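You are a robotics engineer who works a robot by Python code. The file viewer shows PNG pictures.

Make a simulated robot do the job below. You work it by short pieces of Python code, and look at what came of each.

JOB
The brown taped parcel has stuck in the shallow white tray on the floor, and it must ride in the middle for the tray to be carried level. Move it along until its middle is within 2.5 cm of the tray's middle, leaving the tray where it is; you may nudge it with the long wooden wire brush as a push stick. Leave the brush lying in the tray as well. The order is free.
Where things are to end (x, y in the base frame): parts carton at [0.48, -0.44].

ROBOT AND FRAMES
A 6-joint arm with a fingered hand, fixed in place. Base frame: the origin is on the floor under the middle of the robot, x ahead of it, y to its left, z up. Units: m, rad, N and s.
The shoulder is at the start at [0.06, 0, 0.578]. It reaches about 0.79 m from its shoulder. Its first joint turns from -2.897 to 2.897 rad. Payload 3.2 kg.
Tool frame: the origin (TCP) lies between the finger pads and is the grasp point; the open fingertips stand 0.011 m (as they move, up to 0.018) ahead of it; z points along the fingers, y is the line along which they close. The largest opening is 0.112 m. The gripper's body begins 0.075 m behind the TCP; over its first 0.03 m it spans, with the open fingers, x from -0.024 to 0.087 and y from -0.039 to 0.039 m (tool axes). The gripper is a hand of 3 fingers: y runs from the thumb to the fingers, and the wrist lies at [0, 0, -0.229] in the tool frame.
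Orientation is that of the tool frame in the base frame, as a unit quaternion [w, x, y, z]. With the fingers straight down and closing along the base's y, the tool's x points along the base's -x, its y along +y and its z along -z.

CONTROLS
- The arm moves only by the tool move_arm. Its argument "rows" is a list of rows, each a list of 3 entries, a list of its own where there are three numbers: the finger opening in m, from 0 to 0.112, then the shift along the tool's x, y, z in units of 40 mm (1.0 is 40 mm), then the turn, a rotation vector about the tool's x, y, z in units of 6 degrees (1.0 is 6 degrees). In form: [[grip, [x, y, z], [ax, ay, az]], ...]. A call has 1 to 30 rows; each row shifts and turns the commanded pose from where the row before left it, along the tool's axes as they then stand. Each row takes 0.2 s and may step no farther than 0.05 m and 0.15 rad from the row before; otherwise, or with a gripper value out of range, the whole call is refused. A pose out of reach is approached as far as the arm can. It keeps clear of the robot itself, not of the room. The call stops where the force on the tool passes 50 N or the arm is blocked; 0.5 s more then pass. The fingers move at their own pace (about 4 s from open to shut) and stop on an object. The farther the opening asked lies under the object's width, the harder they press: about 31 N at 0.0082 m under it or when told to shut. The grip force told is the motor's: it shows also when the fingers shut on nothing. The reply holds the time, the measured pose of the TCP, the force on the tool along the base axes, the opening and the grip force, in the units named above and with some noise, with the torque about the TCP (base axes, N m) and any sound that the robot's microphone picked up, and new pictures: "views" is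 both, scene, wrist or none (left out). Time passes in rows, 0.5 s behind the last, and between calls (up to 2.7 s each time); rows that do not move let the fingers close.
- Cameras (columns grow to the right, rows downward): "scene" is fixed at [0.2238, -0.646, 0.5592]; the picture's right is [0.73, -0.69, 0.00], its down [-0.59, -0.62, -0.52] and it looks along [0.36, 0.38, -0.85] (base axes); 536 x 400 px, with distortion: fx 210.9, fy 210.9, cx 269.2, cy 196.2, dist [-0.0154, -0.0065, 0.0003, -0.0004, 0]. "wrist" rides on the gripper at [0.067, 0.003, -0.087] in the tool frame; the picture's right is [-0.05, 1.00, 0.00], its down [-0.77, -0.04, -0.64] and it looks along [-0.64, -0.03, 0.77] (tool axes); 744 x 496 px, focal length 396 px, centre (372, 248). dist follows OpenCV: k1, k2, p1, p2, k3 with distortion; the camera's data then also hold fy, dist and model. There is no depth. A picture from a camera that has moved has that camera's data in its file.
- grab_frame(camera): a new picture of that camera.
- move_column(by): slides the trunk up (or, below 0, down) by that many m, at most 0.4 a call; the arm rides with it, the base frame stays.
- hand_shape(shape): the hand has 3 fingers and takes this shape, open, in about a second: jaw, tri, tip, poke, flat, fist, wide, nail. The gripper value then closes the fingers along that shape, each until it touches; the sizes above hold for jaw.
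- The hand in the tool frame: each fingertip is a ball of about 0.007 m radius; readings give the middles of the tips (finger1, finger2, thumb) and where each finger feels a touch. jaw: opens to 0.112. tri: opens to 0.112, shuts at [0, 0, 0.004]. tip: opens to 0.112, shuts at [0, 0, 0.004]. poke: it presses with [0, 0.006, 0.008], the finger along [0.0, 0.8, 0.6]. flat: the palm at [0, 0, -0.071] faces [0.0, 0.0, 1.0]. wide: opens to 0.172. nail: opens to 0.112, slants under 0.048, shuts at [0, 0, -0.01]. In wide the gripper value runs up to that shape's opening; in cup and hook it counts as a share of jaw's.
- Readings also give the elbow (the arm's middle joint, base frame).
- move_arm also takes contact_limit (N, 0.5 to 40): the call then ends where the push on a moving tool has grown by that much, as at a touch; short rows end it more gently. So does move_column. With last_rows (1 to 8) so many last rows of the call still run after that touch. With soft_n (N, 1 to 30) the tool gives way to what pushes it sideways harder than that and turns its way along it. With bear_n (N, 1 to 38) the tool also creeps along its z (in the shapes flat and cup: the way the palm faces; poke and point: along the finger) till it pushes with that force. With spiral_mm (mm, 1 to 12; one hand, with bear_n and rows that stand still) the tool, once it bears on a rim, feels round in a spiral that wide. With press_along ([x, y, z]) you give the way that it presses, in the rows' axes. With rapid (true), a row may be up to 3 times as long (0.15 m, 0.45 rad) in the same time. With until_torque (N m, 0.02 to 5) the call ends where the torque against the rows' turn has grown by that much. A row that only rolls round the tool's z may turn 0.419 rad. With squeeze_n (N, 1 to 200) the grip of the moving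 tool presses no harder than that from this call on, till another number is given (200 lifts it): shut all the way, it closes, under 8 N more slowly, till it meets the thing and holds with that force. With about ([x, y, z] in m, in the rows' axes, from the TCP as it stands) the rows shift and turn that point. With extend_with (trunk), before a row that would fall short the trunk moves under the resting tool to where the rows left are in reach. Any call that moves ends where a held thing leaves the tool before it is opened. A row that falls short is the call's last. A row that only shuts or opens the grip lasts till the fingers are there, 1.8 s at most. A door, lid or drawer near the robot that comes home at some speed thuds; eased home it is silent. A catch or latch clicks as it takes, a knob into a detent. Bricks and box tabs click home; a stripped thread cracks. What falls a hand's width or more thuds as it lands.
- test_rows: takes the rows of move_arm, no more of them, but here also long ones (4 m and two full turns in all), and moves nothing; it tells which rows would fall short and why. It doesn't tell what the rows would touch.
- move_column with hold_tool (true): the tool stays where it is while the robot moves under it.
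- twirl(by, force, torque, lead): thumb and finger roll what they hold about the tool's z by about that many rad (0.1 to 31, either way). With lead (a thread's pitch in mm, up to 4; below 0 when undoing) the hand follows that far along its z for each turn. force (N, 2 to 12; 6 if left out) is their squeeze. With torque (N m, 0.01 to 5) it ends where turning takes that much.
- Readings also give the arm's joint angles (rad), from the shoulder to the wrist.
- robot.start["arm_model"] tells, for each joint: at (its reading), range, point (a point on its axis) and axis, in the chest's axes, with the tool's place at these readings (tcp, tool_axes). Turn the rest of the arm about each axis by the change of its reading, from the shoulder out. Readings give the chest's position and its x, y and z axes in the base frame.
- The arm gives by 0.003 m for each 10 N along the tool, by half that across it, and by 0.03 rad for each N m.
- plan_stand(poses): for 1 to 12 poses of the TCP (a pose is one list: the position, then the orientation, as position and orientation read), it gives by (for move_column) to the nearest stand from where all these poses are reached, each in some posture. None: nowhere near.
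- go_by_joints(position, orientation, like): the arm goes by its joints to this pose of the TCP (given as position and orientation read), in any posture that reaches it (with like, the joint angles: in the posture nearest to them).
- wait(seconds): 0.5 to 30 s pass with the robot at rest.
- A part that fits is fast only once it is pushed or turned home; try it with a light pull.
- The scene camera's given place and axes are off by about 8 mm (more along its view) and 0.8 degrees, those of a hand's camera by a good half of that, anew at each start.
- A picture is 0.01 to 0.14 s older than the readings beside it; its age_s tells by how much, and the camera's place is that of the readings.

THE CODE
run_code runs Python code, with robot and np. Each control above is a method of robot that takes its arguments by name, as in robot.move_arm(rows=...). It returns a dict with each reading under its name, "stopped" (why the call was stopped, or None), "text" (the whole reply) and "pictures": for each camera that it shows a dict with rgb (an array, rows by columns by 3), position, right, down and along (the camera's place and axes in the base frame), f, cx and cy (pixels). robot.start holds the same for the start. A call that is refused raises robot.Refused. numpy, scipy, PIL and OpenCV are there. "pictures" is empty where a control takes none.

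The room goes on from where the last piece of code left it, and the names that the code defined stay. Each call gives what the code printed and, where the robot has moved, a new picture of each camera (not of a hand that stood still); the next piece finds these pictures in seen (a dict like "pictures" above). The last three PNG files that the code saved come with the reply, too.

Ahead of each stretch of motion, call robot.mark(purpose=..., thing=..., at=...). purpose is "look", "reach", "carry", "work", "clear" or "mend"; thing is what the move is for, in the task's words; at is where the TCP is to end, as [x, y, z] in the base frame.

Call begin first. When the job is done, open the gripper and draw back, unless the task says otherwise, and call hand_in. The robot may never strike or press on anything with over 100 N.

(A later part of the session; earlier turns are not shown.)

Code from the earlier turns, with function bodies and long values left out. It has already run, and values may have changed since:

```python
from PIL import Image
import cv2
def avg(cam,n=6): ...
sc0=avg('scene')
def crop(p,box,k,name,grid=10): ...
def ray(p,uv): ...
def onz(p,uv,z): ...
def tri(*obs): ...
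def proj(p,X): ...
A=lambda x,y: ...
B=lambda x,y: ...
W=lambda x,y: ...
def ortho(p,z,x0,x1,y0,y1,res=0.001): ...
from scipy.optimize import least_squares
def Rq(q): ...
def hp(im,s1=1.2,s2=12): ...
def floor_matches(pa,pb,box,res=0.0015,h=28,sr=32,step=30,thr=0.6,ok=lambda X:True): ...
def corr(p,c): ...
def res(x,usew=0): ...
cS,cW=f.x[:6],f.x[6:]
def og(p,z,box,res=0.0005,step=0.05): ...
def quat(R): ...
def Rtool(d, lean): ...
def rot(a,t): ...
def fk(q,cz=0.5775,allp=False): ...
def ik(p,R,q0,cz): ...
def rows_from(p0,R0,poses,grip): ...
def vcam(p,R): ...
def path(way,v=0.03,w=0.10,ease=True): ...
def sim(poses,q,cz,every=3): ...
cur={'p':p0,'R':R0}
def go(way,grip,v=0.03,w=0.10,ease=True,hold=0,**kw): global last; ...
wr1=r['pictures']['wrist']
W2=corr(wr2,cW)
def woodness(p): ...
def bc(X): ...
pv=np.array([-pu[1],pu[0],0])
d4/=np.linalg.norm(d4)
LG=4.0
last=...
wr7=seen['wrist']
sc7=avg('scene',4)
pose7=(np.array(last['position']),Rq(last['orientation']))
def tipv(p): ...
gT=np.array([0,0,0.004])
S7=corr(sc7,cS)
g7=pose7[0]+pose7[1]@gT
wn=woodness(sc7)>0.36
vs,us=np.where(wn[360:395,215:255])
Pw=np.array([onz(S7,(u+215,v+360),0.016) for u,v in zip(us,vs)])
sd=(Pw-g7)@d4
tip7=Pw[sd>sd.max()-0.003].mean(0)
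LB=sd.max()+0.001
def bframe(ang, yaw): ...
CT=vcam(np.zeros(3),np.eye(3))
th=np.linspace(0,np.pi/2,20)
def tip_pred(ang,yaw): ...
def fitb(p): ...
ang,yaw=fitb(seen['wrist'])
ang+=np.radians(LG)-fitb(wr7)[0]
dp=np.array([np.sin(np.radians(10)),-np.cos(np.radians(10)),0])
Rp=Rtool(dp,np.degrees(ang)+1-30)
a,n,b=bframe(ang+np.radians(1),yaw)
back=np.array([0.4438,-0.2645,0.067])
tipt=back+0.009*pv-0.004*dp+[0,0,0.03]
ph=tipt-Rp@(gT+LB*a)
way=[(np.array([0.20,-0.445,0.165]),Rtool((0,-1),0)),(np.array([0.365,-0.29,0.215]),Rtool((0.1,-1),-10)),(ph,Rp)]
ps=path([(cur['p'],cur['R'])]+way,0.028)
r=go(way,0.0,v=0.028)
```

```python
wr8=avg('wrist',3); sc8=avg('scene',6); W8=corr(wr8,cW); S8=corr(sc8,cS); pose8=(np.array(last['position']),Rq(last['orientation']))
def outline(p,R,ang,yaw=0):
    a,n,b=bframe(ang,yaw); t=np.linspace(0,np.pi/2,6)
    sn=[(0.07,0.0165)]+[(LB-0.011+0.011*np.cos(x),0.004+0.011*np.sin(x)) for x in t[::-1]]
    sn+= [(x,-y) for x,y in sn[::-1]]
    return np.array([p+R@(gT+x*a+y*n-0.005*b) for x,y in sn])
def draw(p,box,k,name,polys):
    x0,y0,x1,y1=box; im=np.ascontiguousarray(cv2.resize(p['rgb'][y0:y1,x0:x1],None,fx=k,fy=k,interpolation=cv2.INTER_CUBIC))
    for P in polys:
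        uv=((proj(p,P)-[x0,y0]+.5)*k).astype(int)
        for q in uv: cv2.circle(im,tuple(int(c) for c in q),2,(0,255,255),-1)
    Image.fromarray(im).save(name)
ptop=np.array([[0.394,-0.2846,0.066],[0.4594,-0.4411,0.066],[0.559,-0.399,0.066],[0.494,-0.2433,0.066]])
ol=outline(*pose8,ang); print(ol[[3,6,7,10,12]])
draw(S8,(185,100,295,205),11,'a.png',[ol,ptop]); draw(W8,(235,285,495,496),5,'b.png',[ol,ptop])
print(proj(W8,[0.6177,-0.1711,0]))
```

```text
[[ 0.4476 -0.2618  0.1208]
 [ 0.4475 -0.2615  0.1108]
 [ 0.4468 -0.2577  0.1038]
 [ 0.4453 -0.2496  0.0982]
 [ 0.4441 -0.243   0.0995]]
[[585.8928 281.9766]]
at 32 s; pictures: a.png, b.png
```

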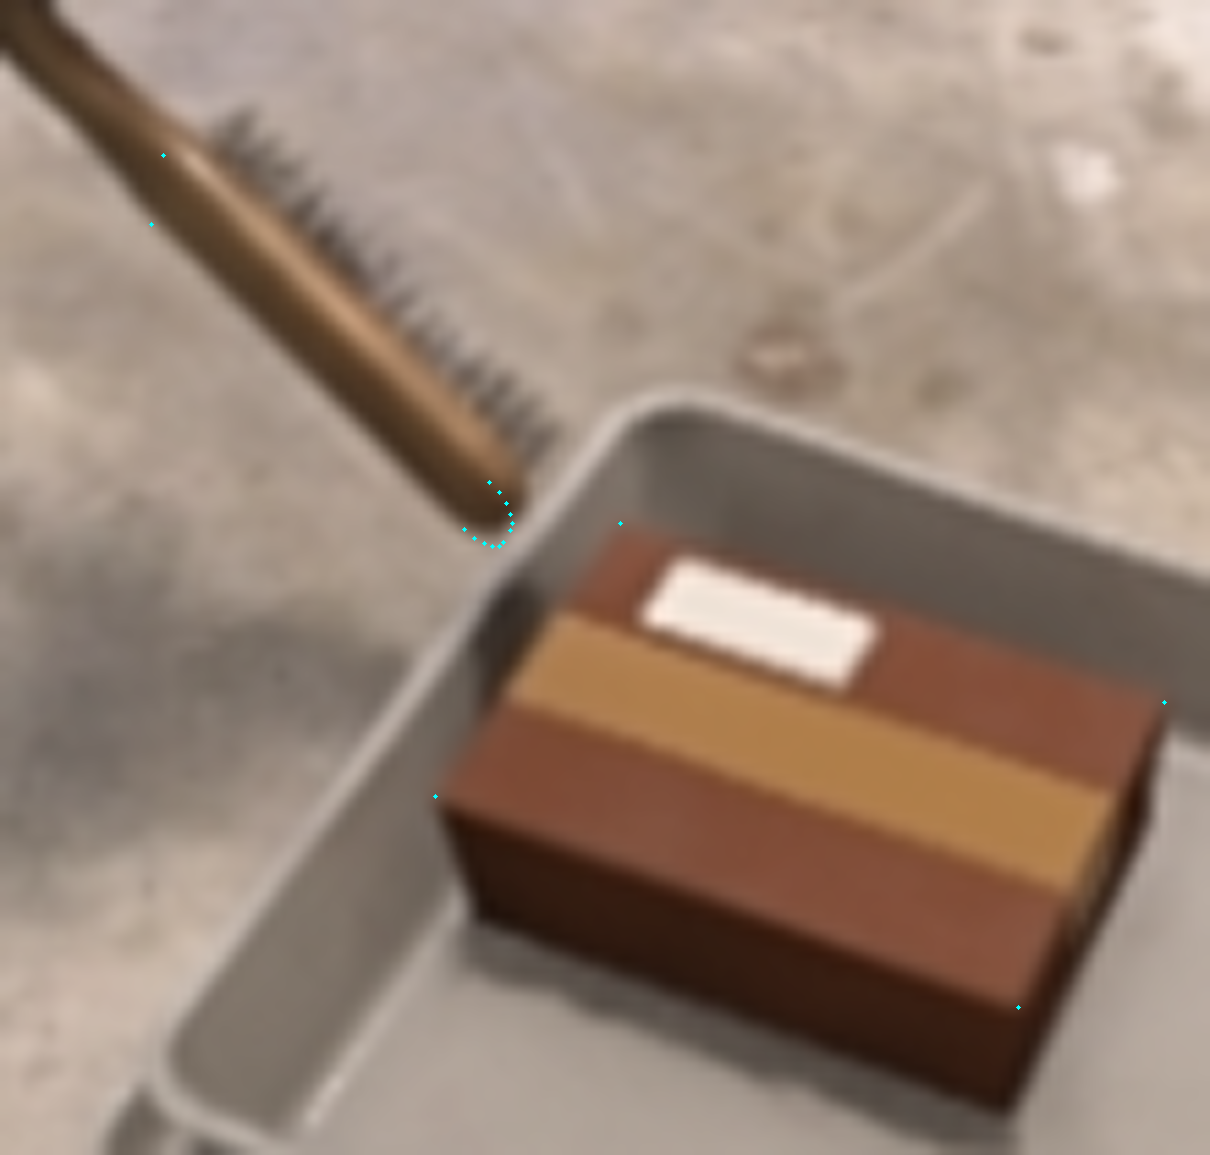

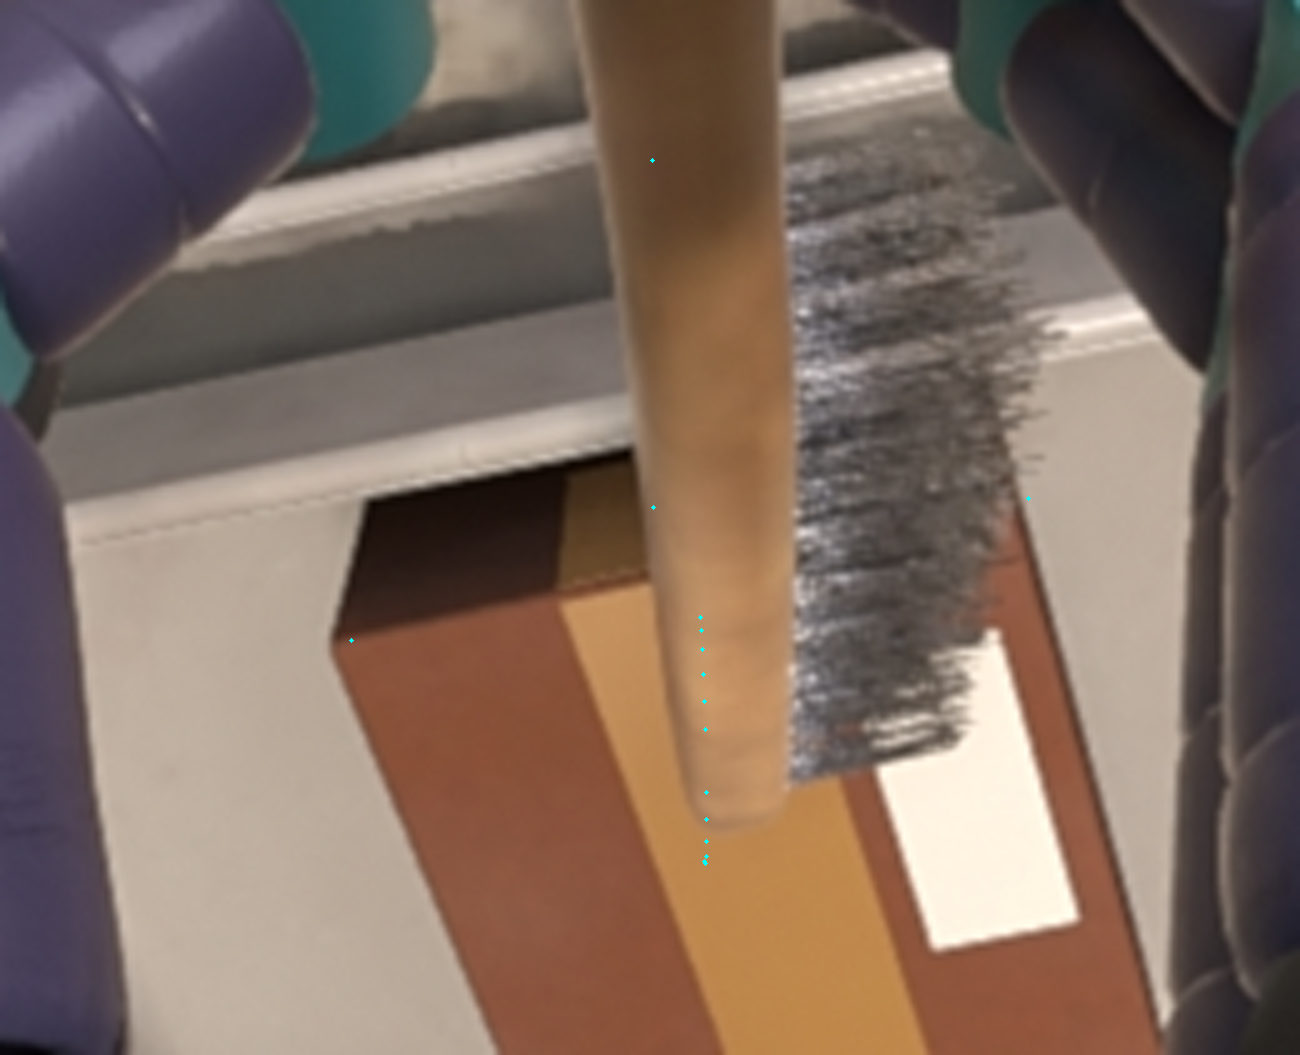

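```python
def onx(uv,x):
    o,v=ray(CT,uv); return o+v*(x-o[0])/v[0]
print('thumb knuckle',onx((187,322),0.010),onx((151,330),0.009),'distal',onx((287,257),0.008),onx((259,262),0.008))
print('finger knuckle',onx((528,278),0.019),onx((566,285),0.018),'distal',onx((453,211),0.018),onx((480,213),0.018))
print('open .04 thumb',onx((145,338),0.010),onx((105,350),0.009))
O=lambda x,y:np.array([0.22+x*0.0005,-0.16-y*0.0005,0])
sides={'back':(O(200,259),O(560,113)),'right':(O(680,204),O(890,766)),'front':(O(500,1028),O(860,890)),'left':(O(160,392),O(380,972))}
tu=(sides['right'][1]-sides['right'][0])+(sides['left'][1]-sides['left'][0]); tu/=np.linalg.norm(tu); tv=np.array([-tu[1],tu[0],0])
m={k:(a+b)/2 for k,(a,b) in sides.items()}
TC=tu*(m['back']+m['front']).dot(tu)/2+tv*(m['left']+m['right']).dot(tv)/2
print(TC,tu,(m['front']-m['back'])@tu/2,(m['right']-m['left'])@tv/2)
def tcd(X): return np.array([(X-TC)@tu,(X-TC)@tv,X[2]])
print('parcel',[tcd(p) for p in ptop],tcd(ptop.mean(0)))
print('floor edges at z=.01',[tcd(O(*q)) for q in [(200,298),(340,245),(760,500),(870,820),(500,1000),(800,885)]])
C8=lambda x,y:(235+x/5-.5,285+y/5-.5)
for z in (0.064,0.067,0.07): print(z,'rim in/out',tcd(onz(W8,C8(620,452),z)),tcd(onz(W8,C8(610,398),z)),'edge',tcd(onz(W8,C8(645,583),z)),tcd(onz(W8,C8(332,642),z)))
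for z in (0.064,0.067): print('left rim',tcd(onz(W2,(607,150),z)),tcd(onz(W2,(594,150),z)),tcd(onz(W2,(648,20),z)))
Image.fromarray(wr1['rgb']).save('a.png')
```

```text
thumb knuckle [ 0.01   -0.0376 -0.0349] [ 0.009  -0.0455 -0.0359] distal [ 0.008  -0.0196 -0.0122] [ 0.008  -0.0268 -0.0137]
finger knuckle [ 0.019   0.034  -0.0349] [ 0.018   0.0412 -0.0362] distal [ 0.018   0.0236 -0.009 ] [ 0.018   0.0301 -0.0104]
open .04 thumb [ 0.01   -0.0451 -0.0388] [ 0.009  -0.0531 -0.0407]
[ 0.4821 -0.4473  0.    ] [ 0.3524 -0.9359  0.    ] 0.20728286734851692 0.13784630484398186
parcel [array([-0.1833, -0.0251,  0.066 ]), array([-0.0138, -0.019 ,  0.066 ]), array([-0.0181,  0.089 ,  0.066 ]), array([-0.1868,  0.083 ,  0.066 ])] [-0.1005  0.032   0.066 ]
floor edges at z=.01 [array([-0.1866, -0.1029,  0.    ]), array([-0.1867, -0.0281,  0.    ]), array([0.0066, 0.1235, 0.    ]), array([0.1757, 0.1186, 0.    ]), array([ 0.1948, -0.0863,  0.    ]), array([0.1938, 0.0744, 0.    ])]
0.064 rim in/out [-0.2071  0.0242  0.064 ] [-0.2168  0.0251  0.064 ] edge [-0.1825  0.0221  0.064 ] [-0.1821 -0.029   0.064 ]
0.067 rim in/out [-0.2092  0.0249  0.067 ] [-0.2189  0.0258  0.067 ] edge [-0.185   0.0228  0.067 ] [-0.1846 -0.0277  0.067 ]
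0.07 rim in/out [-0.2114  0.0256  0.07  ] [-0.2209  0.0264  0.07  ] edge [-0.1874  0.0236  0.07  ] [-0.1871 -0.0264  0.07  ]
left rim [ 0.0372 -0.136   0.064 ] [ 0.0357 -0.1427  0.064 ] [-0.0255 -0.1335  0.064 ]
left rim [ 0.0348 -0.1377  0.067 ] [ 0.0333 -0.1443  0.067 ] [-0.0269 -0.1352  0.067 ]
at 32 s; pictures: a.png
```

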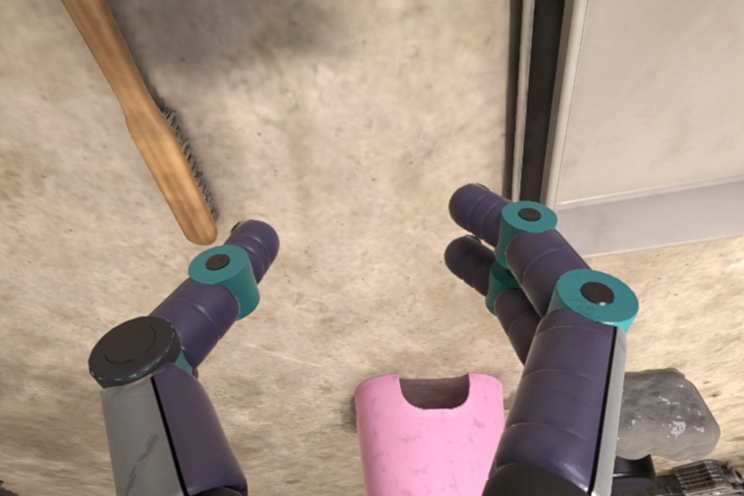

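```python
LB=0.191
def tool_for_tip(tip,d,pitch,ang_=None):
    A_=ang if ang_ is None else ang_
    R=Rtool(d,np.degrees(A_)-pitch); a,n,b=bframe(A_,0); return (np.array(tip)-R@(gT+LB*a),R)
E=back+0.011*pv; E[2]=0
def tp(x,z): return E-x*dp+[0,0,z]
way=[tool_for_tip(tp(0.006,0.078),dp,30),tool_for_tip(tp(0.001,0.067),dp,30),tool_for_tip(tp(-0.025,0.053),dp,28)]
print(cur['p'],[w[0] for w in way])
robot.mark(purpose='work',thing='brown taped parcel',at=way[-1][0].tolist())
r=go(way,0.0,v=0.005,contact_limit=8)
```

```text
[ 0.4227 -0.0931  0.2047] [array([ 0.4244, -0.0928,  0.1772]), array([ 0.4253, -0.0978,  0.1662]), array([ 0.4292, -0.12  ,  0.1464])]
clock: 35.4
position: [0.4291, -0.1199, 0.1457]
orientation: [-0.127, 0.632, 0.757, 0.105]
force: [-0.2, 1.2, 0.5]
ft_torque: [0.03, -0.01, 0.06]
width: 0.0099
finger_force: 31.2
shape: jaw
fingertips: [[0.0097, 0.0105, 0.0042], [-0.0102, 0.0107, 0.0046], [0.0002, -0.0109, 0.0035]]
touch: [[0.0094, 0.006, 0.0037], [-0.0102, 0.0071, 0.0038], [0.0004, -0.0066, 0.0034]]
joint angles: [0.466, 1.22, 0.0, 1.497, 0.22, 0.784, -1.215]
elbow: [0.3181, -0.1299, 0.5842]
joints allow a turn about the tool's z of: [4.189, -1.745]
trunk travel left (down, up): [0.002, 0.592]
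chest position: [0.0005, 0.0013, 0.515]
chest axes: [[1.0, 0.0, 0.0], [0.0, 1.0, 0.0], [0.0, 0.0, 1.0]]
err [-0.0001  0.0001 -0.0007] [-0.0039  0.0009  0.0052]
at 35 s; pictures: scene, wrist
```

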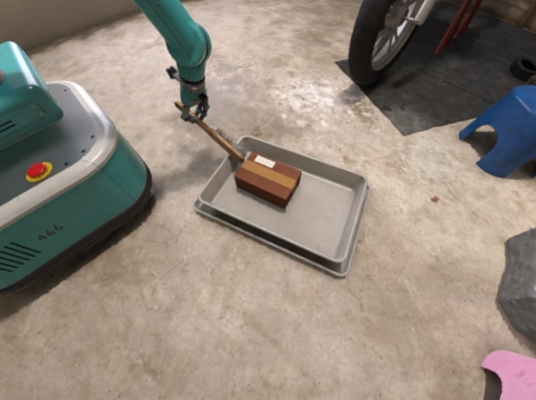

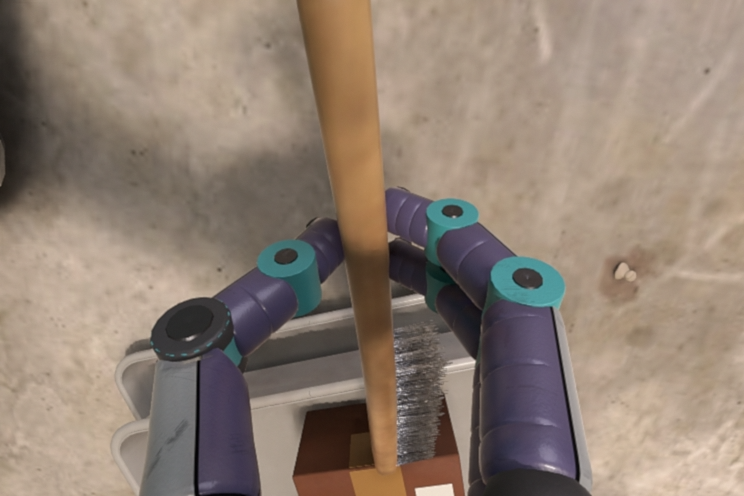

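```python
def parcel_pose(sc):
    S=corr(sc,cS); box=(0.34,0.66,-0.60,-0.22); res=0.0005
    im=cv2.GaussianBlur(ortho(S,0.066,*box,res).astype('f4'),(0,0),1.5); R_,G_,B_=im[...,0],im[...,1],im[...,2]
    m=((R_-B_)/R_>0.36)&(G_>0.76*np.percentile(G_[(R_-B_)/R_>0.45],95))
    m=cv2.morphologyEx(m.astype('u1'),cv2.MORPH_OPEN,np.ones((11,11)))
    n,lab,st,_=cv2.connectedComponentsWithStats(m); k=1+st[1:,4].argmax(); vs,us=np.where(lab==k)
    P=np.c_[box[0]+us*res,box[3]-vs*res,np.zeros(len(us))]; c=P.mean(0); w,V=np.linalg.eigh(np.cov(P.T)); u=V[:,-1]*np.sign(V[:,-1]@tu)
    print('parcel',c[:2],'in tray',tcd(c)[:2],'angle',np.degrees(np.arctan2(u@tv,u@tu)).round(1),'tape',np.sqrt(12*w[1:]))
    return c,u
parcel_pose(sc8); sc9=avg('scene',5); c9,u9=parcel_pose(sc9)
wr9=avg('wrist',2)
crop(sc9,(165,90,380,285),6,'a.png'); crop(wr9,(235,285,495,496),4,'b.png',20)
def trayshift(sc):
    a=hp(sc0['rgb'],0.7,6)[225:285,300:375]; b=hp(sc['rgb'],0.7,6)[225:285,300:375]
    return cv2.findTransformECC(a,b,np.eye(2,3,dtype='f4'),cv2.MOTION_TRANSLATION)[1][:,2]
print('tray px shift',trayshift(sc9))
```

```text
parcel [ 0.4777 -0.342 ] in tray [-0.1002  0.033 ] angle 2.2 tape [0.0352 0.1684]
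parcel [ 0.4841 -0.3774] in tray [-0.0648  0.0265] angle -3.0 tape [0.0355 0.1689]
tray px shift [0.0909 0.0757]
at 35 s; pictures: a.png, b.png
```

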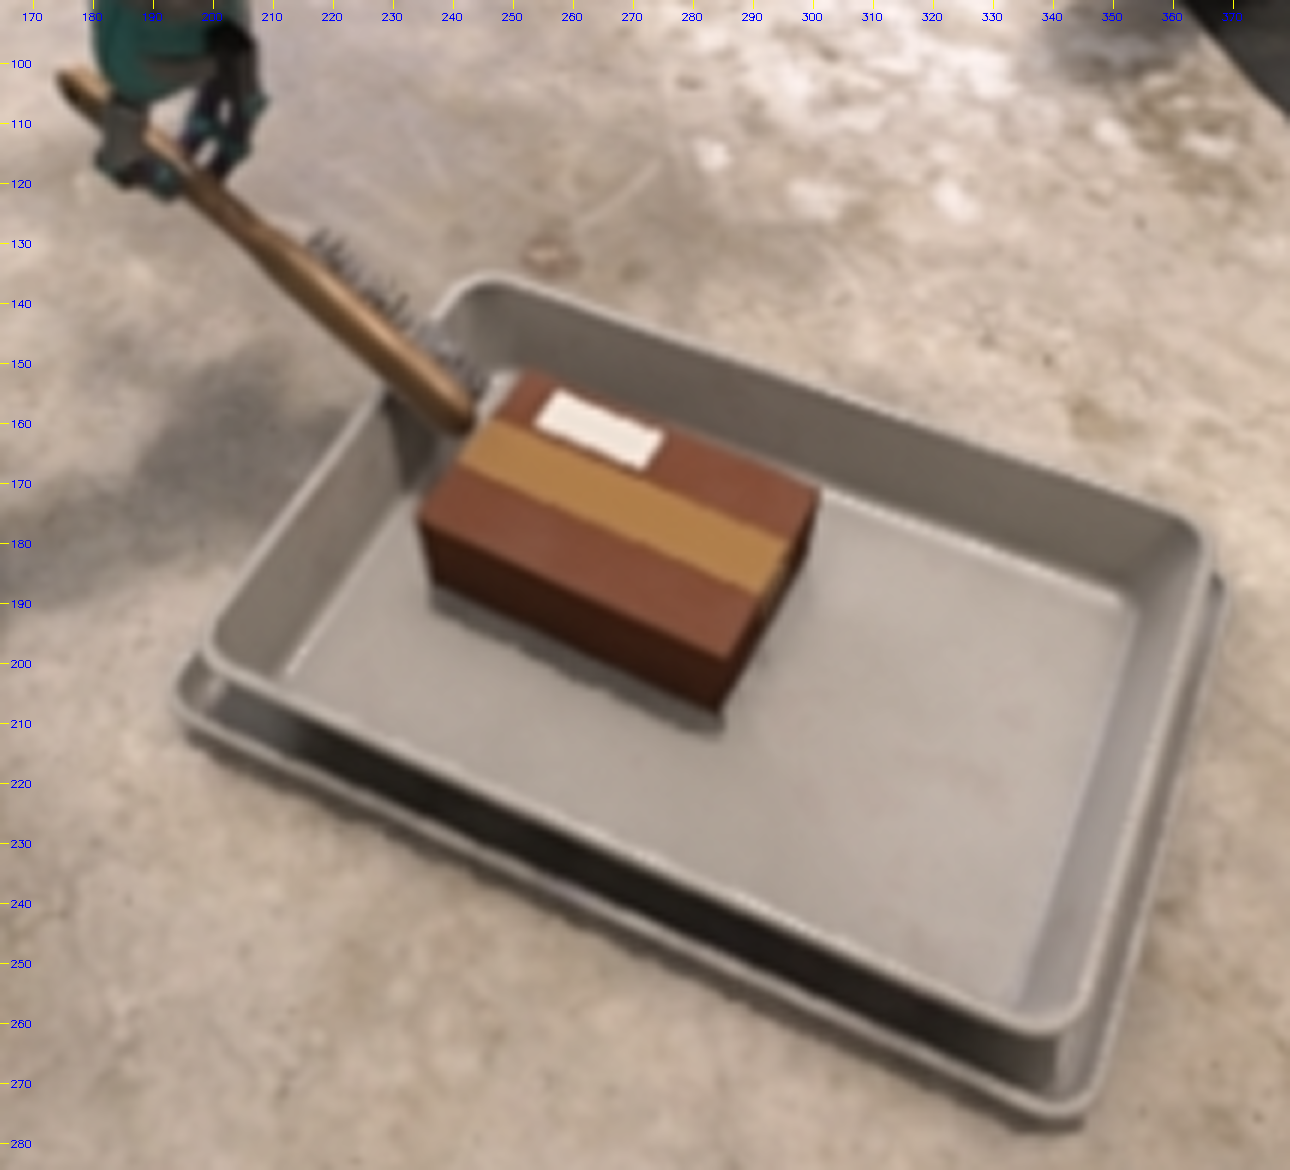

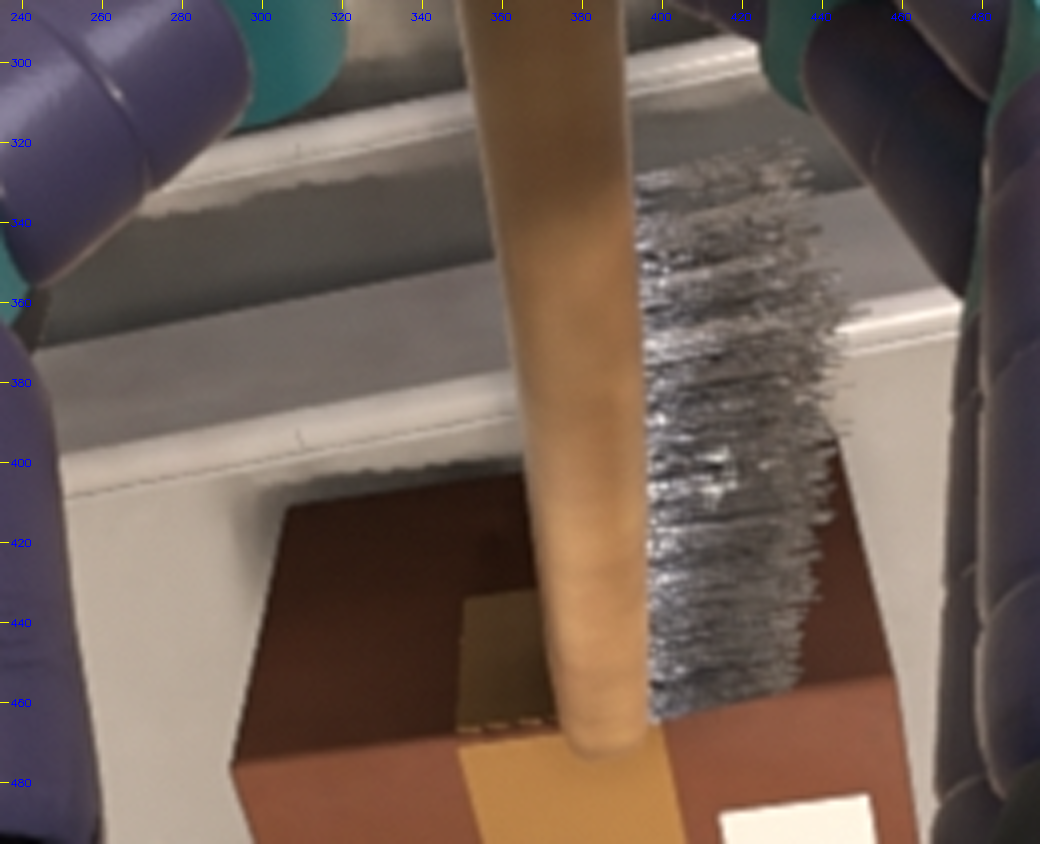

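```python
pe=cur['p']+0.069*tu-0.0135*tv
robot.mark(purpose='work',thing='brown taped parcel',at=pe.tolist())
r=go([(pe,cur['R'])],0.0,v=0.005,contact_limit=8)
sc10=avg('scene',5); c10,u10=parcel_pose(sc10); print(trayshift(sc10))
```

```text
clock: 39.3
position: [0.4413, -0.1876, 0.1449]
orientation: [-0.128, 0.632, 0.757, 0.105]
force: [0.1, 1.0, -1.6]
ft_torque: [0.15, 0.06, 0.0]
width: 0.01
finger_force: 31.3
shape: jaw
fingertips: [[0.0097, 0.0105, 0.0042], [-0.0102, 0.0107, 0.0046], [0.0002, -0.0109, 0.0035]]
touch: [[0.0103, 0.0059, 0.0035], [-0.0099, 0.0066, 0.0038], [0.0, -0.0068, 0.0027]]
joint angles: [0.585, 1.323, 0.0, 1.199, 0.033, 1.028, -1.267]
elbow: [0.3069, -0.1627, 0.5573]
joints allow a turn about the tool's z of: [4.189, -1.745]
trunk travel left (down, up): [0.002, 0.592]
chest position: [0.0005, 0.0013, 0.515]
chest axes: [[1.0, 0.0, -0.0001], [0.0, 1.0, 0.0001], [0.0001, -0.0001, 1.0]]
err [ 0.0004  0.0018 -0.0015] [-0.0026  0.0024  0.0054]
parcel [ 0.4929 -0.4367] in tray [-0.0061  0.0139] angle -7.1 tape [0.0354 0.1678]
[0.8386 0.5953]
at 39 s; pictures: scene, wrist
```

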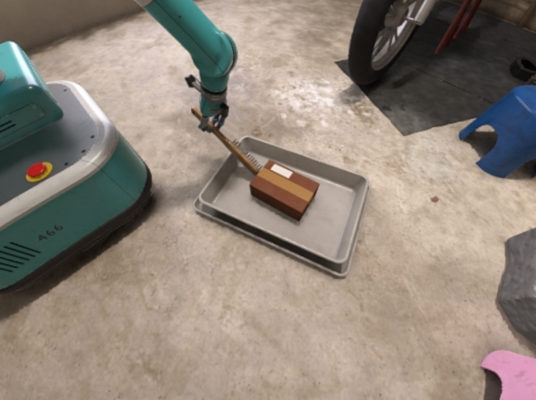

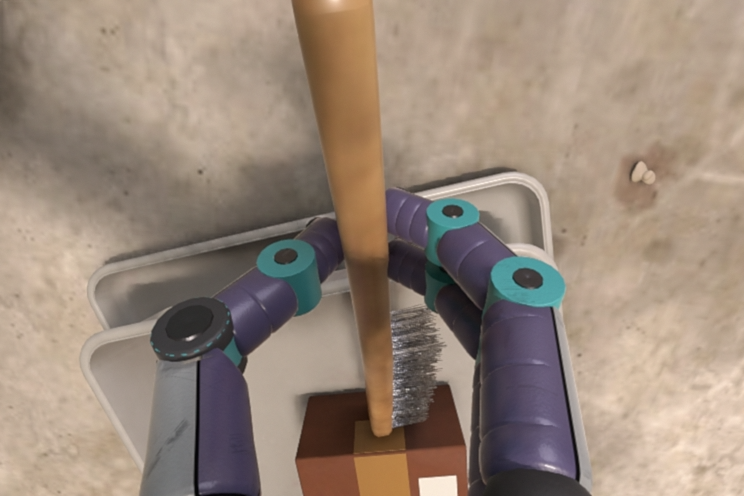

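```python
def rimfit(sc):
    S=corr(sc,cS); g=cv2.cvtColor(S['rgb'],cv2.COLOR_RGB2GRAY).astype('f4'); out={}
    for name,(c,nrm,tan) in {'back':(-0.207*tu-0.07*tv,tu,tv),'front1':(0.207*tu-0.06*tv,tu,tv),'front2':(0.207*tu+0.06*tv,tu,tv),'left1':(-0.138*tv-0.12*tu,tv,tu),'left2':(-0.138*tv+0.12*tu,tv,tu),'right1':(0.138*tv-0.12*tu,tv,tu),'right2':(0.138*tv+0.12*tu,tv,tu)}.items():
        a=np.arange(-0.02,0.02,0.00025); b=np.linspace(-0.03,0.03,25)
        P=TC+c+a[:,None,None]*nrm+b[None,:,None]*tan+[0,0,0.066]; uv=proj(S,P.reshape(-1,3)).reshape(len(a),len(b),2).astype('f4')
        out[name]=np.gradient(cv2.remap(g,uv[...,0],uv[...,1],cv2.INTER_CUBIC).mean(1))
    return out
rf0=rimfit(sc0)
def rimshift(sc):
    rf=rimfit(sc); o={k:(np.correlate(rf[k],rf0[k][40:120],'valid').argmax()-40)*0.25 for k in rf}; print('rim shift mm',{k:float(v) for k,v in o.items()})
rimshift(sc9); rimshift(sc10)
box=(0.22,0.74,-0.74,-0.16)
Image.fromarray(og(corr(sc10,cS),0.066,box)).save('a.png')
wr10=avg('wrist',2); crop(wr10,(235,180,495,496),4,'b.png',20)
```

```text
rim shift mm {'back': 0.5, 'front1': 0.75, 'front2': 0.5, 'left1': 0.0, 'left2': 0.0, 'right1': 0.0, 'right2': 0.0}
rim shift mm {'back': 3.25, 'front1': 2.5, 'front2': 2.25, 'left1': -0.5, 'left2': -0.75, 'right1': -0.5, 'right2': -0.75}
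at 39 s; pictures: a.png, b.png
```

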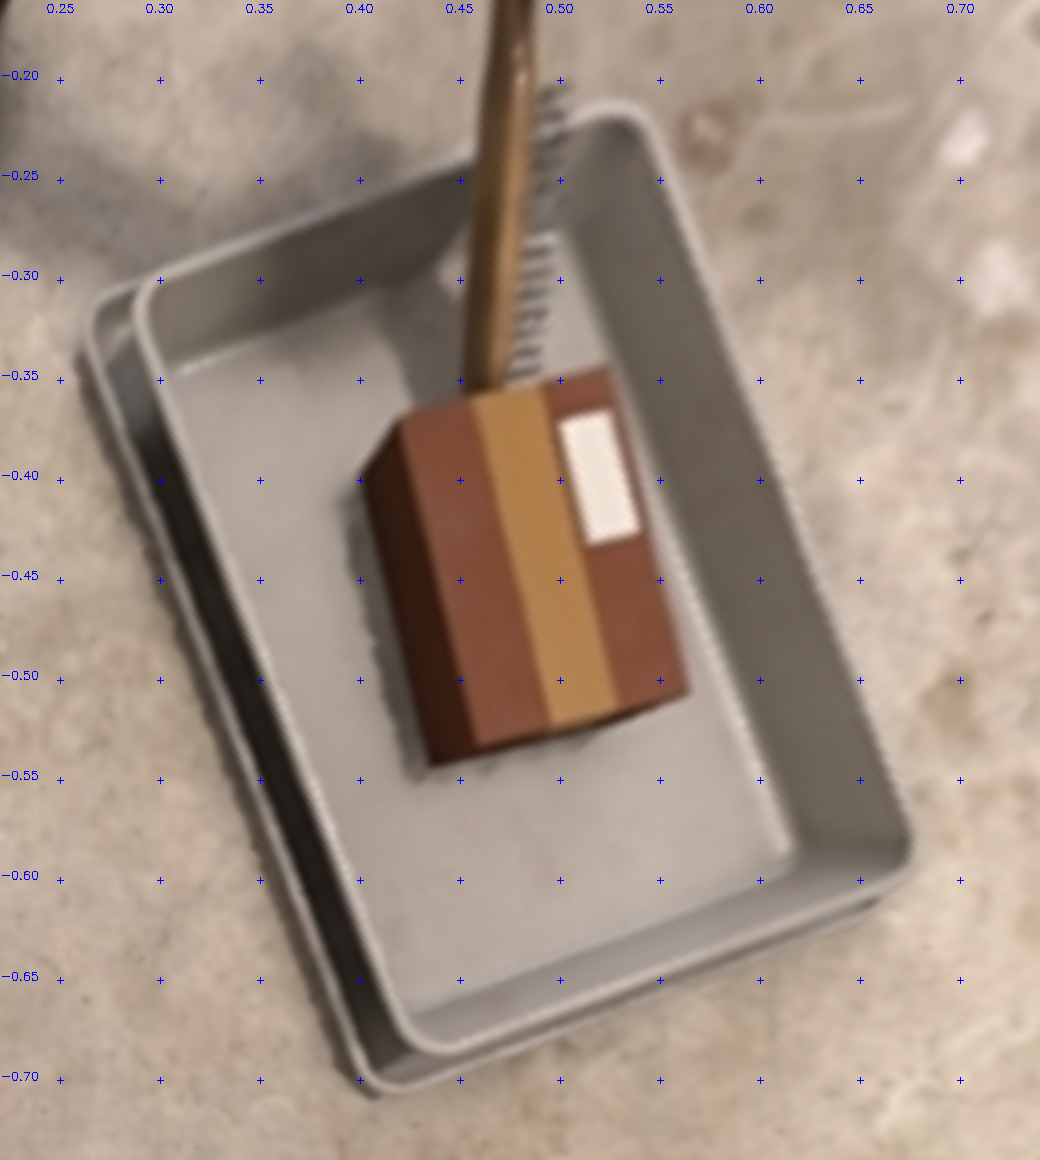

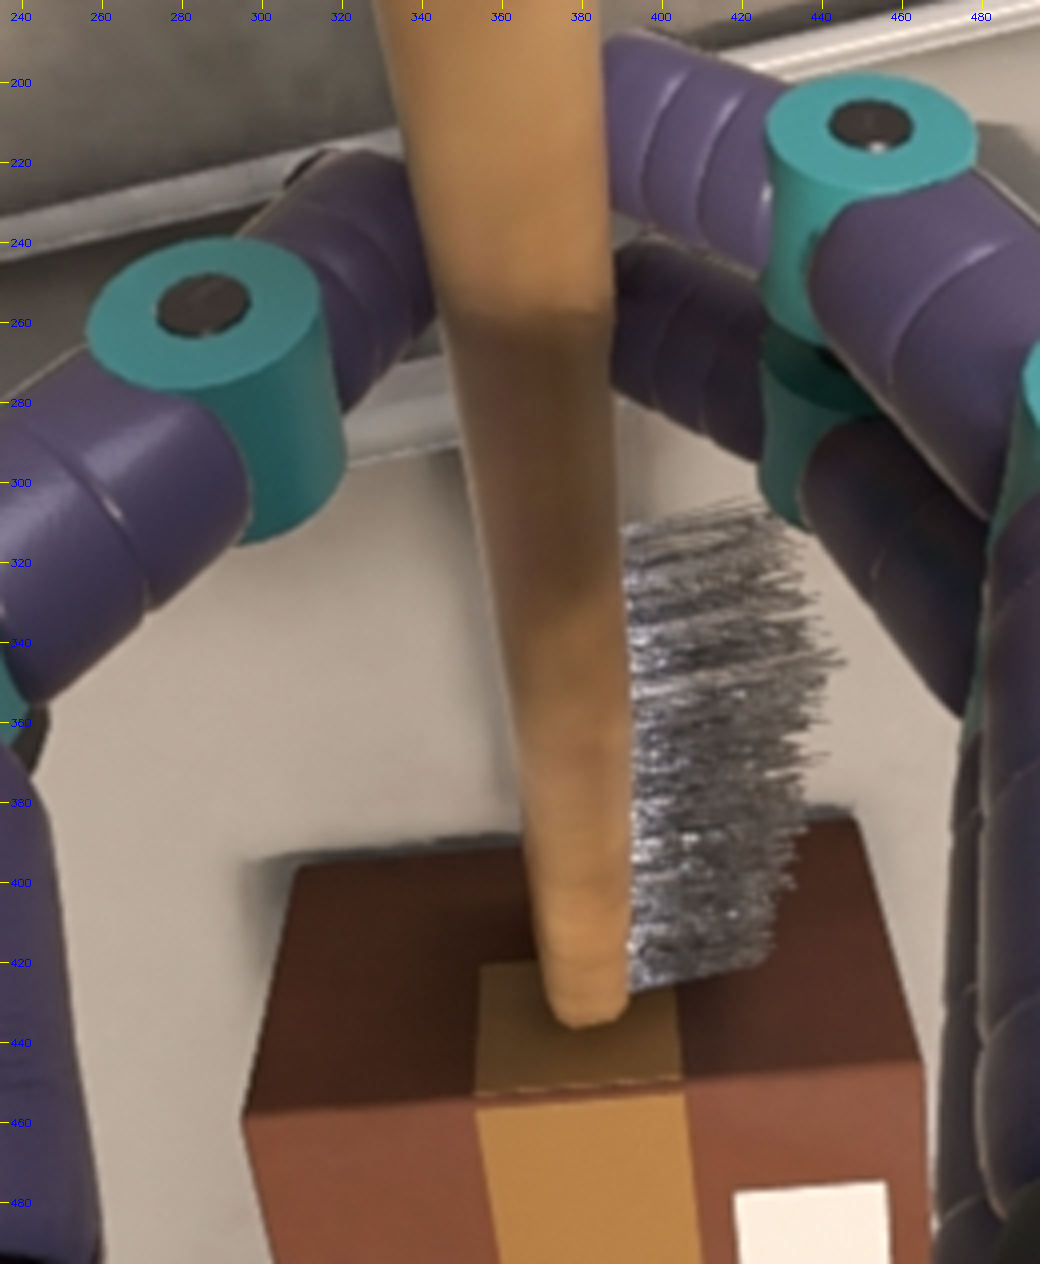

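```python
pe=cur['p']+0.011*tu-0.0055*tv
robot.mark(purpose='work',thing='brown taped parcel',at=pe.tolist())
r=go([(pe,cur['R'])],0.0,v=0.005,contact_limit=8)
sc11=avg('scene',5); c11,u11=parcel_pose(sc11); rimshift(sc11)
wr11=avg('wrist',2); crop(wr11,(235,180,495,496),4,'b.png',20)
```

```text
clock: 40.6
position: [0.4384, -0.2009, 0.1448]
orientation: [-0.128, 0.632, 0.757, 0.105]
force: [-0.8, 1.0, -1.0]
ft_torque: [0.16, 0.03, 0.02]
width: 0.0099
finger_force: 31.0
shape: jaw
fingertips: [[0.0097, 0.0105, 0.0042], [-0.0102, 0.0107, 0.0046], [0.0002, -0.0109, 0.0035]]
touch: [[0.0096, 0.0056, 0.0049], [-0.0096, 0.0068, 0.0042], [0.0, -0.0074, 0.0029]]
joint angles: [0.613, 1.339, 0.0, 1.162, 0.01, 1.059, -1.29]
elbow: [0.3025, -0.1693, 0.5486]
joints allow a turn about the tool's z of: [4.189, -1.571]
trunk travel left (down, up): [0.002, 0.592]
chest position: [0.0005, 0.0012, 0.515]
chest axes: [[1.0, 0.0, -0.0001], [0.0, 1.0, 0.0001], [0.0001, -0.0001, 1.0]]
err [-0.0012  0.0007 -0.0016] [-0.0026  0.0024  0.0054]
parcel [ 0.4933 -0.4491] in tray [0.0056 0.0099] angle -6.5 tape [0.0344 0.1684]
rim shift mm {'back': 4.0, 'front1': 3.5, 'front2': 3.0, 'left1': -1.0, 'left2': -1.25, 'right1': -0.75, 'right2': -1.25}
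at 41 s; pictures: scene, wrist, b.png
```

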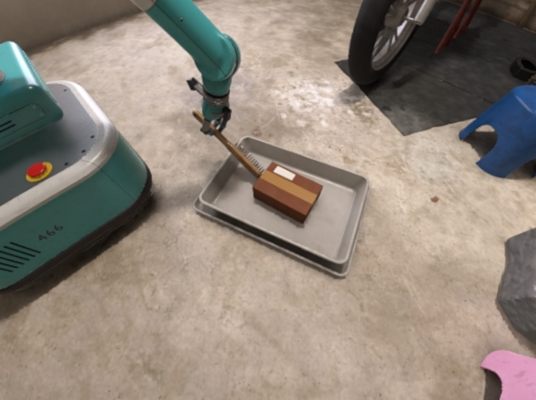

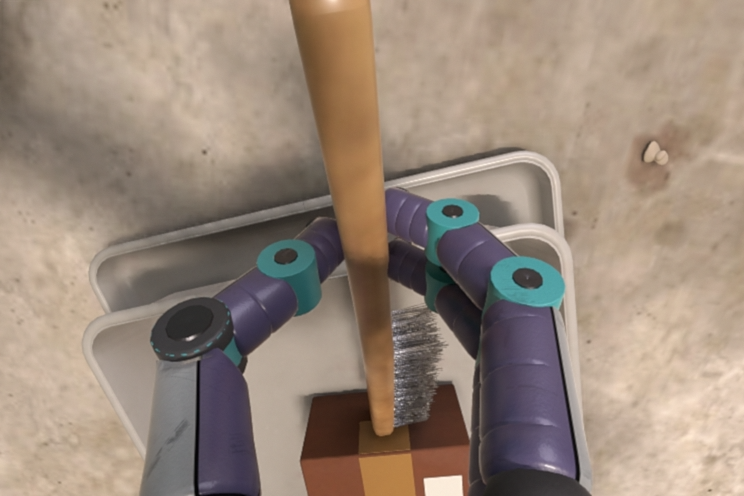

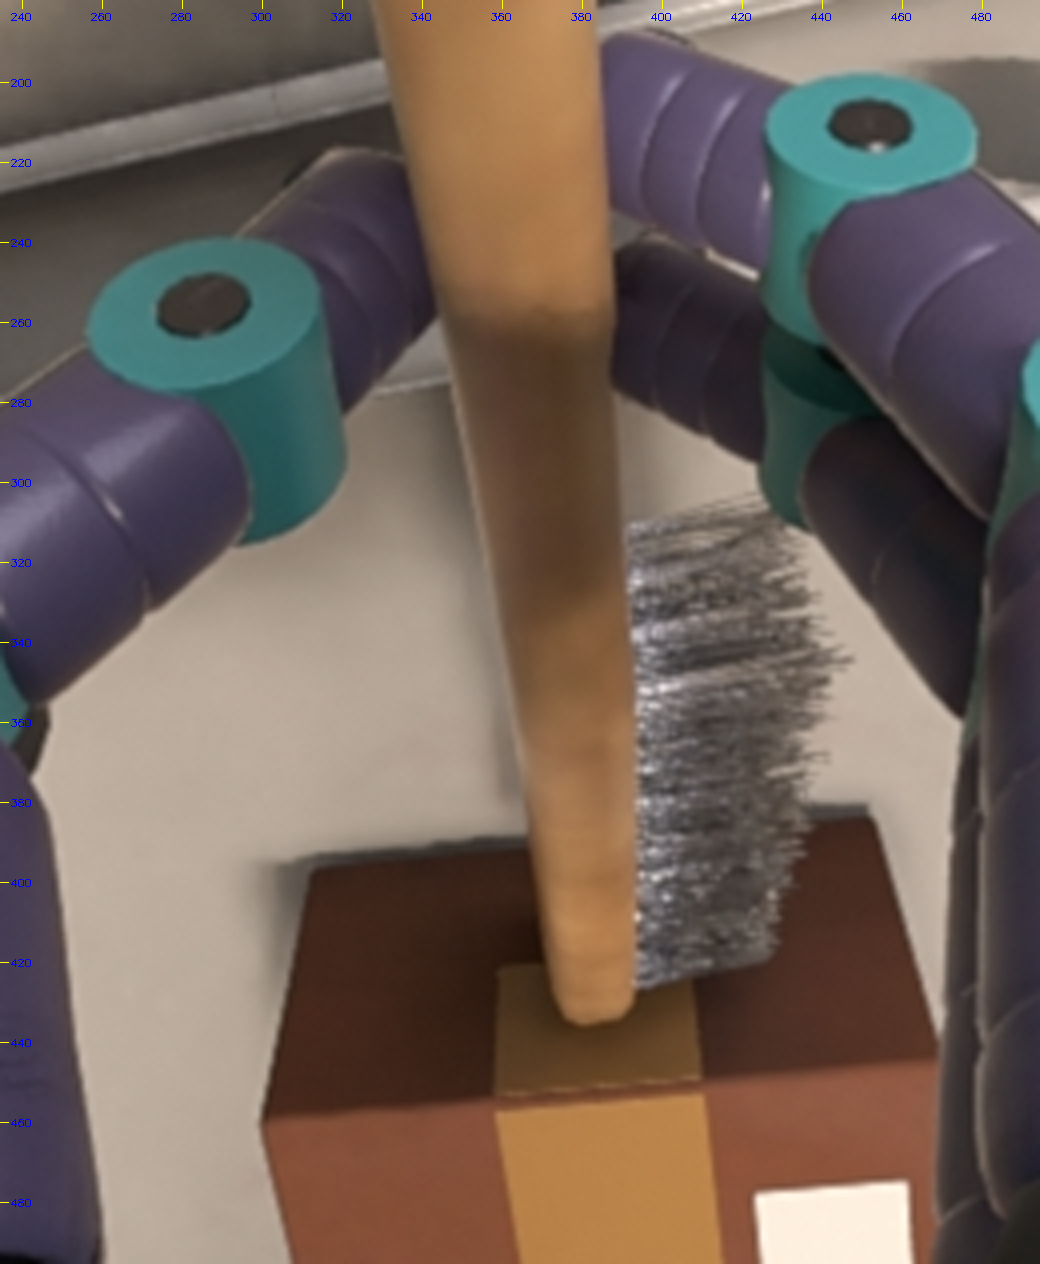

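```python
ang=np.radians(8.8+(450-436)*0.178)
a,n,b=bframe(ang,0); tipn=cur['p']+cur['R']@(gT+LB*a); print(tcd(tipn))
T=lambda u,v,z:TC+u*tu+v*tv+np.array([0,0,z])
dl=np.cos(np.radians(4.5))*tu-np.sin(np.radians(4.5))*tv
Rl=Rtool(dl,12)
way=[tool_for_tip(tipn-0.013*dp+[0,0,0.018],dp,28),tool_for_tip(T(-0.075,-0.035,0.102),dp+dl,15),(T(-0.1035,-0.079,0.098),Rl)]
ps=path([(cur['p'],cur['R'])]+way,0.016,0.05)
q=sim(ps,np.array(last['joint angles']),0.515,3)
print(np.array([np.r_[tcd(p+R@(gT+LB*a)),tcd(p+R@(gT-0.078*a))] for p,R in ps]))
ps2=path([ps[-1],(T(-0.1035,-0.079,0.027),Rl)],0.02); sim(ps2,q,0.515,2)
t=robot.test_rows(rows=rows_from(cur['p'],cur['R'],ps+ps2,0.)); print(t['text'])
if t['text'].startswith('every'):
    robot.mark(purpose='carry',thing='long wooden wire brush',at=T(-0.1035,-0.079,0.03).tolist())
    r=go(way,0.0,v=0.016,w=0.05)
```

```text
[-0.0844  0.0167  0.0458]
0 [ 0.4393 -0.1959  0.15  ] [ 0.6   1.31  1.21  0.03  1.02 -1.27] 0.0
3 [ 0.4202 -0.1887  0.157 ] [ 0.57  1.18  1.47  0.06  0.76 -1.18] 0.0
6 [ 0.3821 -0.2082  0.1556] [ 0.6   1.1   1.71  0.02  0.45 -1.07] 0.0
9 [ 0.3772 -0.2345  0.1504] [ 0.64  1.11  1.71 -0.09  0.37 -0.98] 0.0
12 [ 0.374  -0.2722  0.1383] [ 0.69  1.16  1.65 -0.22  0.32 -0.89] 0.0
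15 [ 0.3723 -0.3204  0.1204] [ 0.76  1.25  1.51 -0.35  0.31 -0.85] 0.0
18 [ 0.3717 -0.3714  0.1007] [ 0.83  1.36  1.32 -0.4   0.34 -0.91] 0.0
19 [ 0.3717 -0.3783  0.098 ] [ 0.84  1.38  1.29 -0.4   0.35 -0.92] 0.0
[[-0.0888  0.0182  0.0511 -0.3181  0.0613  0.185 ]
 [-0.0963  0.0197  0.0609 -0.3284  0.0633  0.1898]
 [-0.0951  0.0157  0.0689 -0.3325  0.0584  0.1879]
 [-0.0921  0.0043  0.0766 -0.3351  0.0452  0.1844]
 [-0.0886 -0.0107  0.0844 -0.3367  0.0284  0.1806]
 [-0.0839 -0.0249  0.0921 -0.3366  0.0121  0.1767]
 [-0.0772 -0.034   0.1    -0.3338  0.0008  0.1727]
 [-0.0692 -0.0376  0.1045 -0.328  -0.0042  0.1696]
 [-0.0603 -0.0414  0.1071 -0.3207 -0.009   0.1661]
 [-0.0502 -0.0455  0.1089 -0.3121 -0.0141  0.1618]
 [-0.039  -0.0499  0.11   -0.3022 -0.0195  0.1566]
 [-0.0267 -0.0545  0.1103 -0.291  -0.0253  0.1508]
 [-0.0133 -0.0594  0.11   -0.2786 -0.0313  0.1442]
 [ 0.0011 -0.0646  0.109  -0.265  -0.0376  0.137 ]
 [ 0.0166 -0.07    0.1075 -0.2503 -0.0441  0.1293]
 [ 0.033  -0.0757  0.1054 -0.2344 -0.051   0.1209]
 [ 0.0503 -0.0816  0.1029 -0.2175 -0.058   0.1121]
 [ 0.0686 -0.0877  0.0999 -0.1995 -0.0654  0.1028]
 [ 0.0812 -0.0919  0.0976 -0.1869 -0.0704  0.0964]
 [ 0.0877 -0.094   0.0964 -0.1804 -0.0729  0.0931]]
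0 [ 0.3717 -0.3783  0.0921] [ 0.84  1.4   1.27 -0.4   0.35 -0.92] 0.0
2 [ 0.3717 -0.3783  0.0625] [ 0.84  1.5   1.17 -0.4   0.35 -0.92] 0.0
4 [ 0.3717 -0.3783  0.0329] [ 0.84  1.6   1.05 -0.39  0.36 -0.94] 0.0
5 [ 0.3717 -0.3783  0.027 ] [ 0.84  1.63  1.02 -0.39  0.37 -0.94] 0.0
every row is in reach
fingertips at the last pose, as now bent (base frame): [[0.378, -0.367, 0.02], [0.385, -0.385, 0.024], [0.361, -0.382, 0.023]]
clock: 45.1
position: [0.3715, -0.376, 0.0974]
orientation: [0.083, 0.598, 0.795, -0.063]
force: [0.2, -0.8, -1.3]
ft_torque: [0.09, 0.04, 0.0]
width: 0.0099
finger_force: 30.8
shape: jaw
fingertips: [[0.0097, 0.0105, 0.0042], [-0.0103, 0.0102, 0.0032], [0.0002, -0.0109, 0.0035]]
touch: [[0.0102, 0.0059, 0.0044], [-0.0102, 0.0071, 0.0037], [0.0003, -0.0064, 0.0025]]
joint angles: [0.836, 1.377, 0.0, 1.293, -0.405, 0.346, -0.908]
elbow: [0.2602, -0.221, 0.5399]
joints allow a turn about the tool's z of: [3.84, -2.094]
trunk travel left (down, up): [0.002, 0.592]
chest position: [0.0005, 0.0012, 0.515]
chest axes: [[1.0, 0.0, 0.0], [0.0, 1.0, 0.0001], [0.0, -0.0001, 1.0]]
err [-0.0002  0.0023 -0.0006] [ 0.0004  0.0011 -0.0007]
at 45 s; pictures: scene, wrist
```

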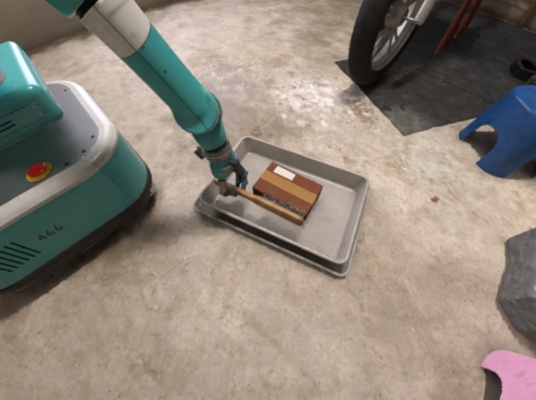

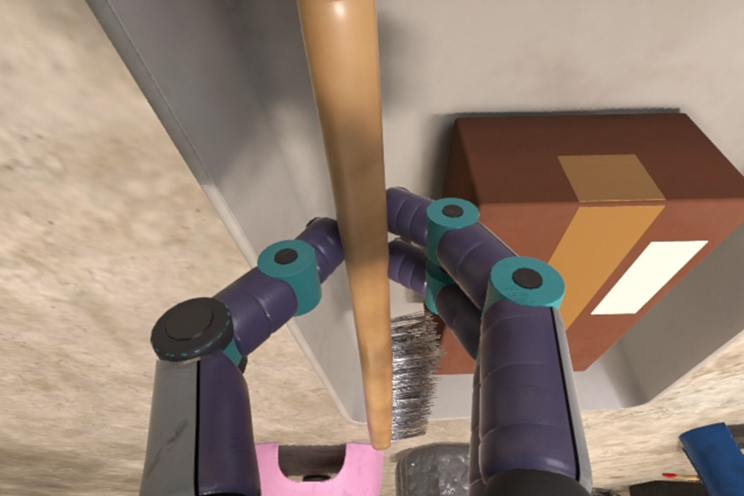

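```python
W12=corr(seen['wrist'],cW); S11=corr(sc11,cS)
print('TCP',tcd(np.array(last['position'])))
print('parcel back-left top',tcd(onz(W12,(479,203),0.066)),'bottom',[tcd(onz(W12,(456,119),z)) for z in (0.004,0.008,0.012)])
print('parcel back-right bottom',[tcd(onz(W12,(684,113),z)) for z in (0.004,0.008,0.012)])
print('rim inner',[tcd(onz(W12,uv,0.066)) for uv in [(101,0),(215,185),(350,412)]],'outer',[tcd(onz(W12,uv,0.066)) for uv in [(86,0),(203,190),(338,410)]])
print('tape back',tcd(onz(W12,(623,206),0.066)))
crop(seen['wrist'],(60,0,744,440),2,'a.png',40)
```

```text
TCP [-0.1057 -0.0784  0.0974]
parcel back-left top [-0.0875 -0.0382  0.066 ] bottom [array([-0.0822, -0.0375,  0.004 ]), array([-0.085 , -0.0382,  0.008 ]), array([-0.0877, -0.0389,  0.012 ])]
parcel back-right bottom [array([-0.071 ,  0.0716,  0.004 ]), array([-0.074 ,  0.0682,  0.008 ]), array([-0.0771,  0.0649,  0.012 ])]
rim inner [array([-0.1687, -0.1332,  0.066 ]), array([-0.1095, -0.1317,  0.066 ]), array([ 0.1634, -0.129 ,  0.066 ])] outer [array([-0.1691, -0.1366,  0.066 ]), array([-0.1078, -0.1369,  0.066 ]), array([ 0.1557, -0.1384,  0.066 ])]
tape back [-0.0783  0.0167  0.066 ]
at 45 s; pictures: a.png
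```

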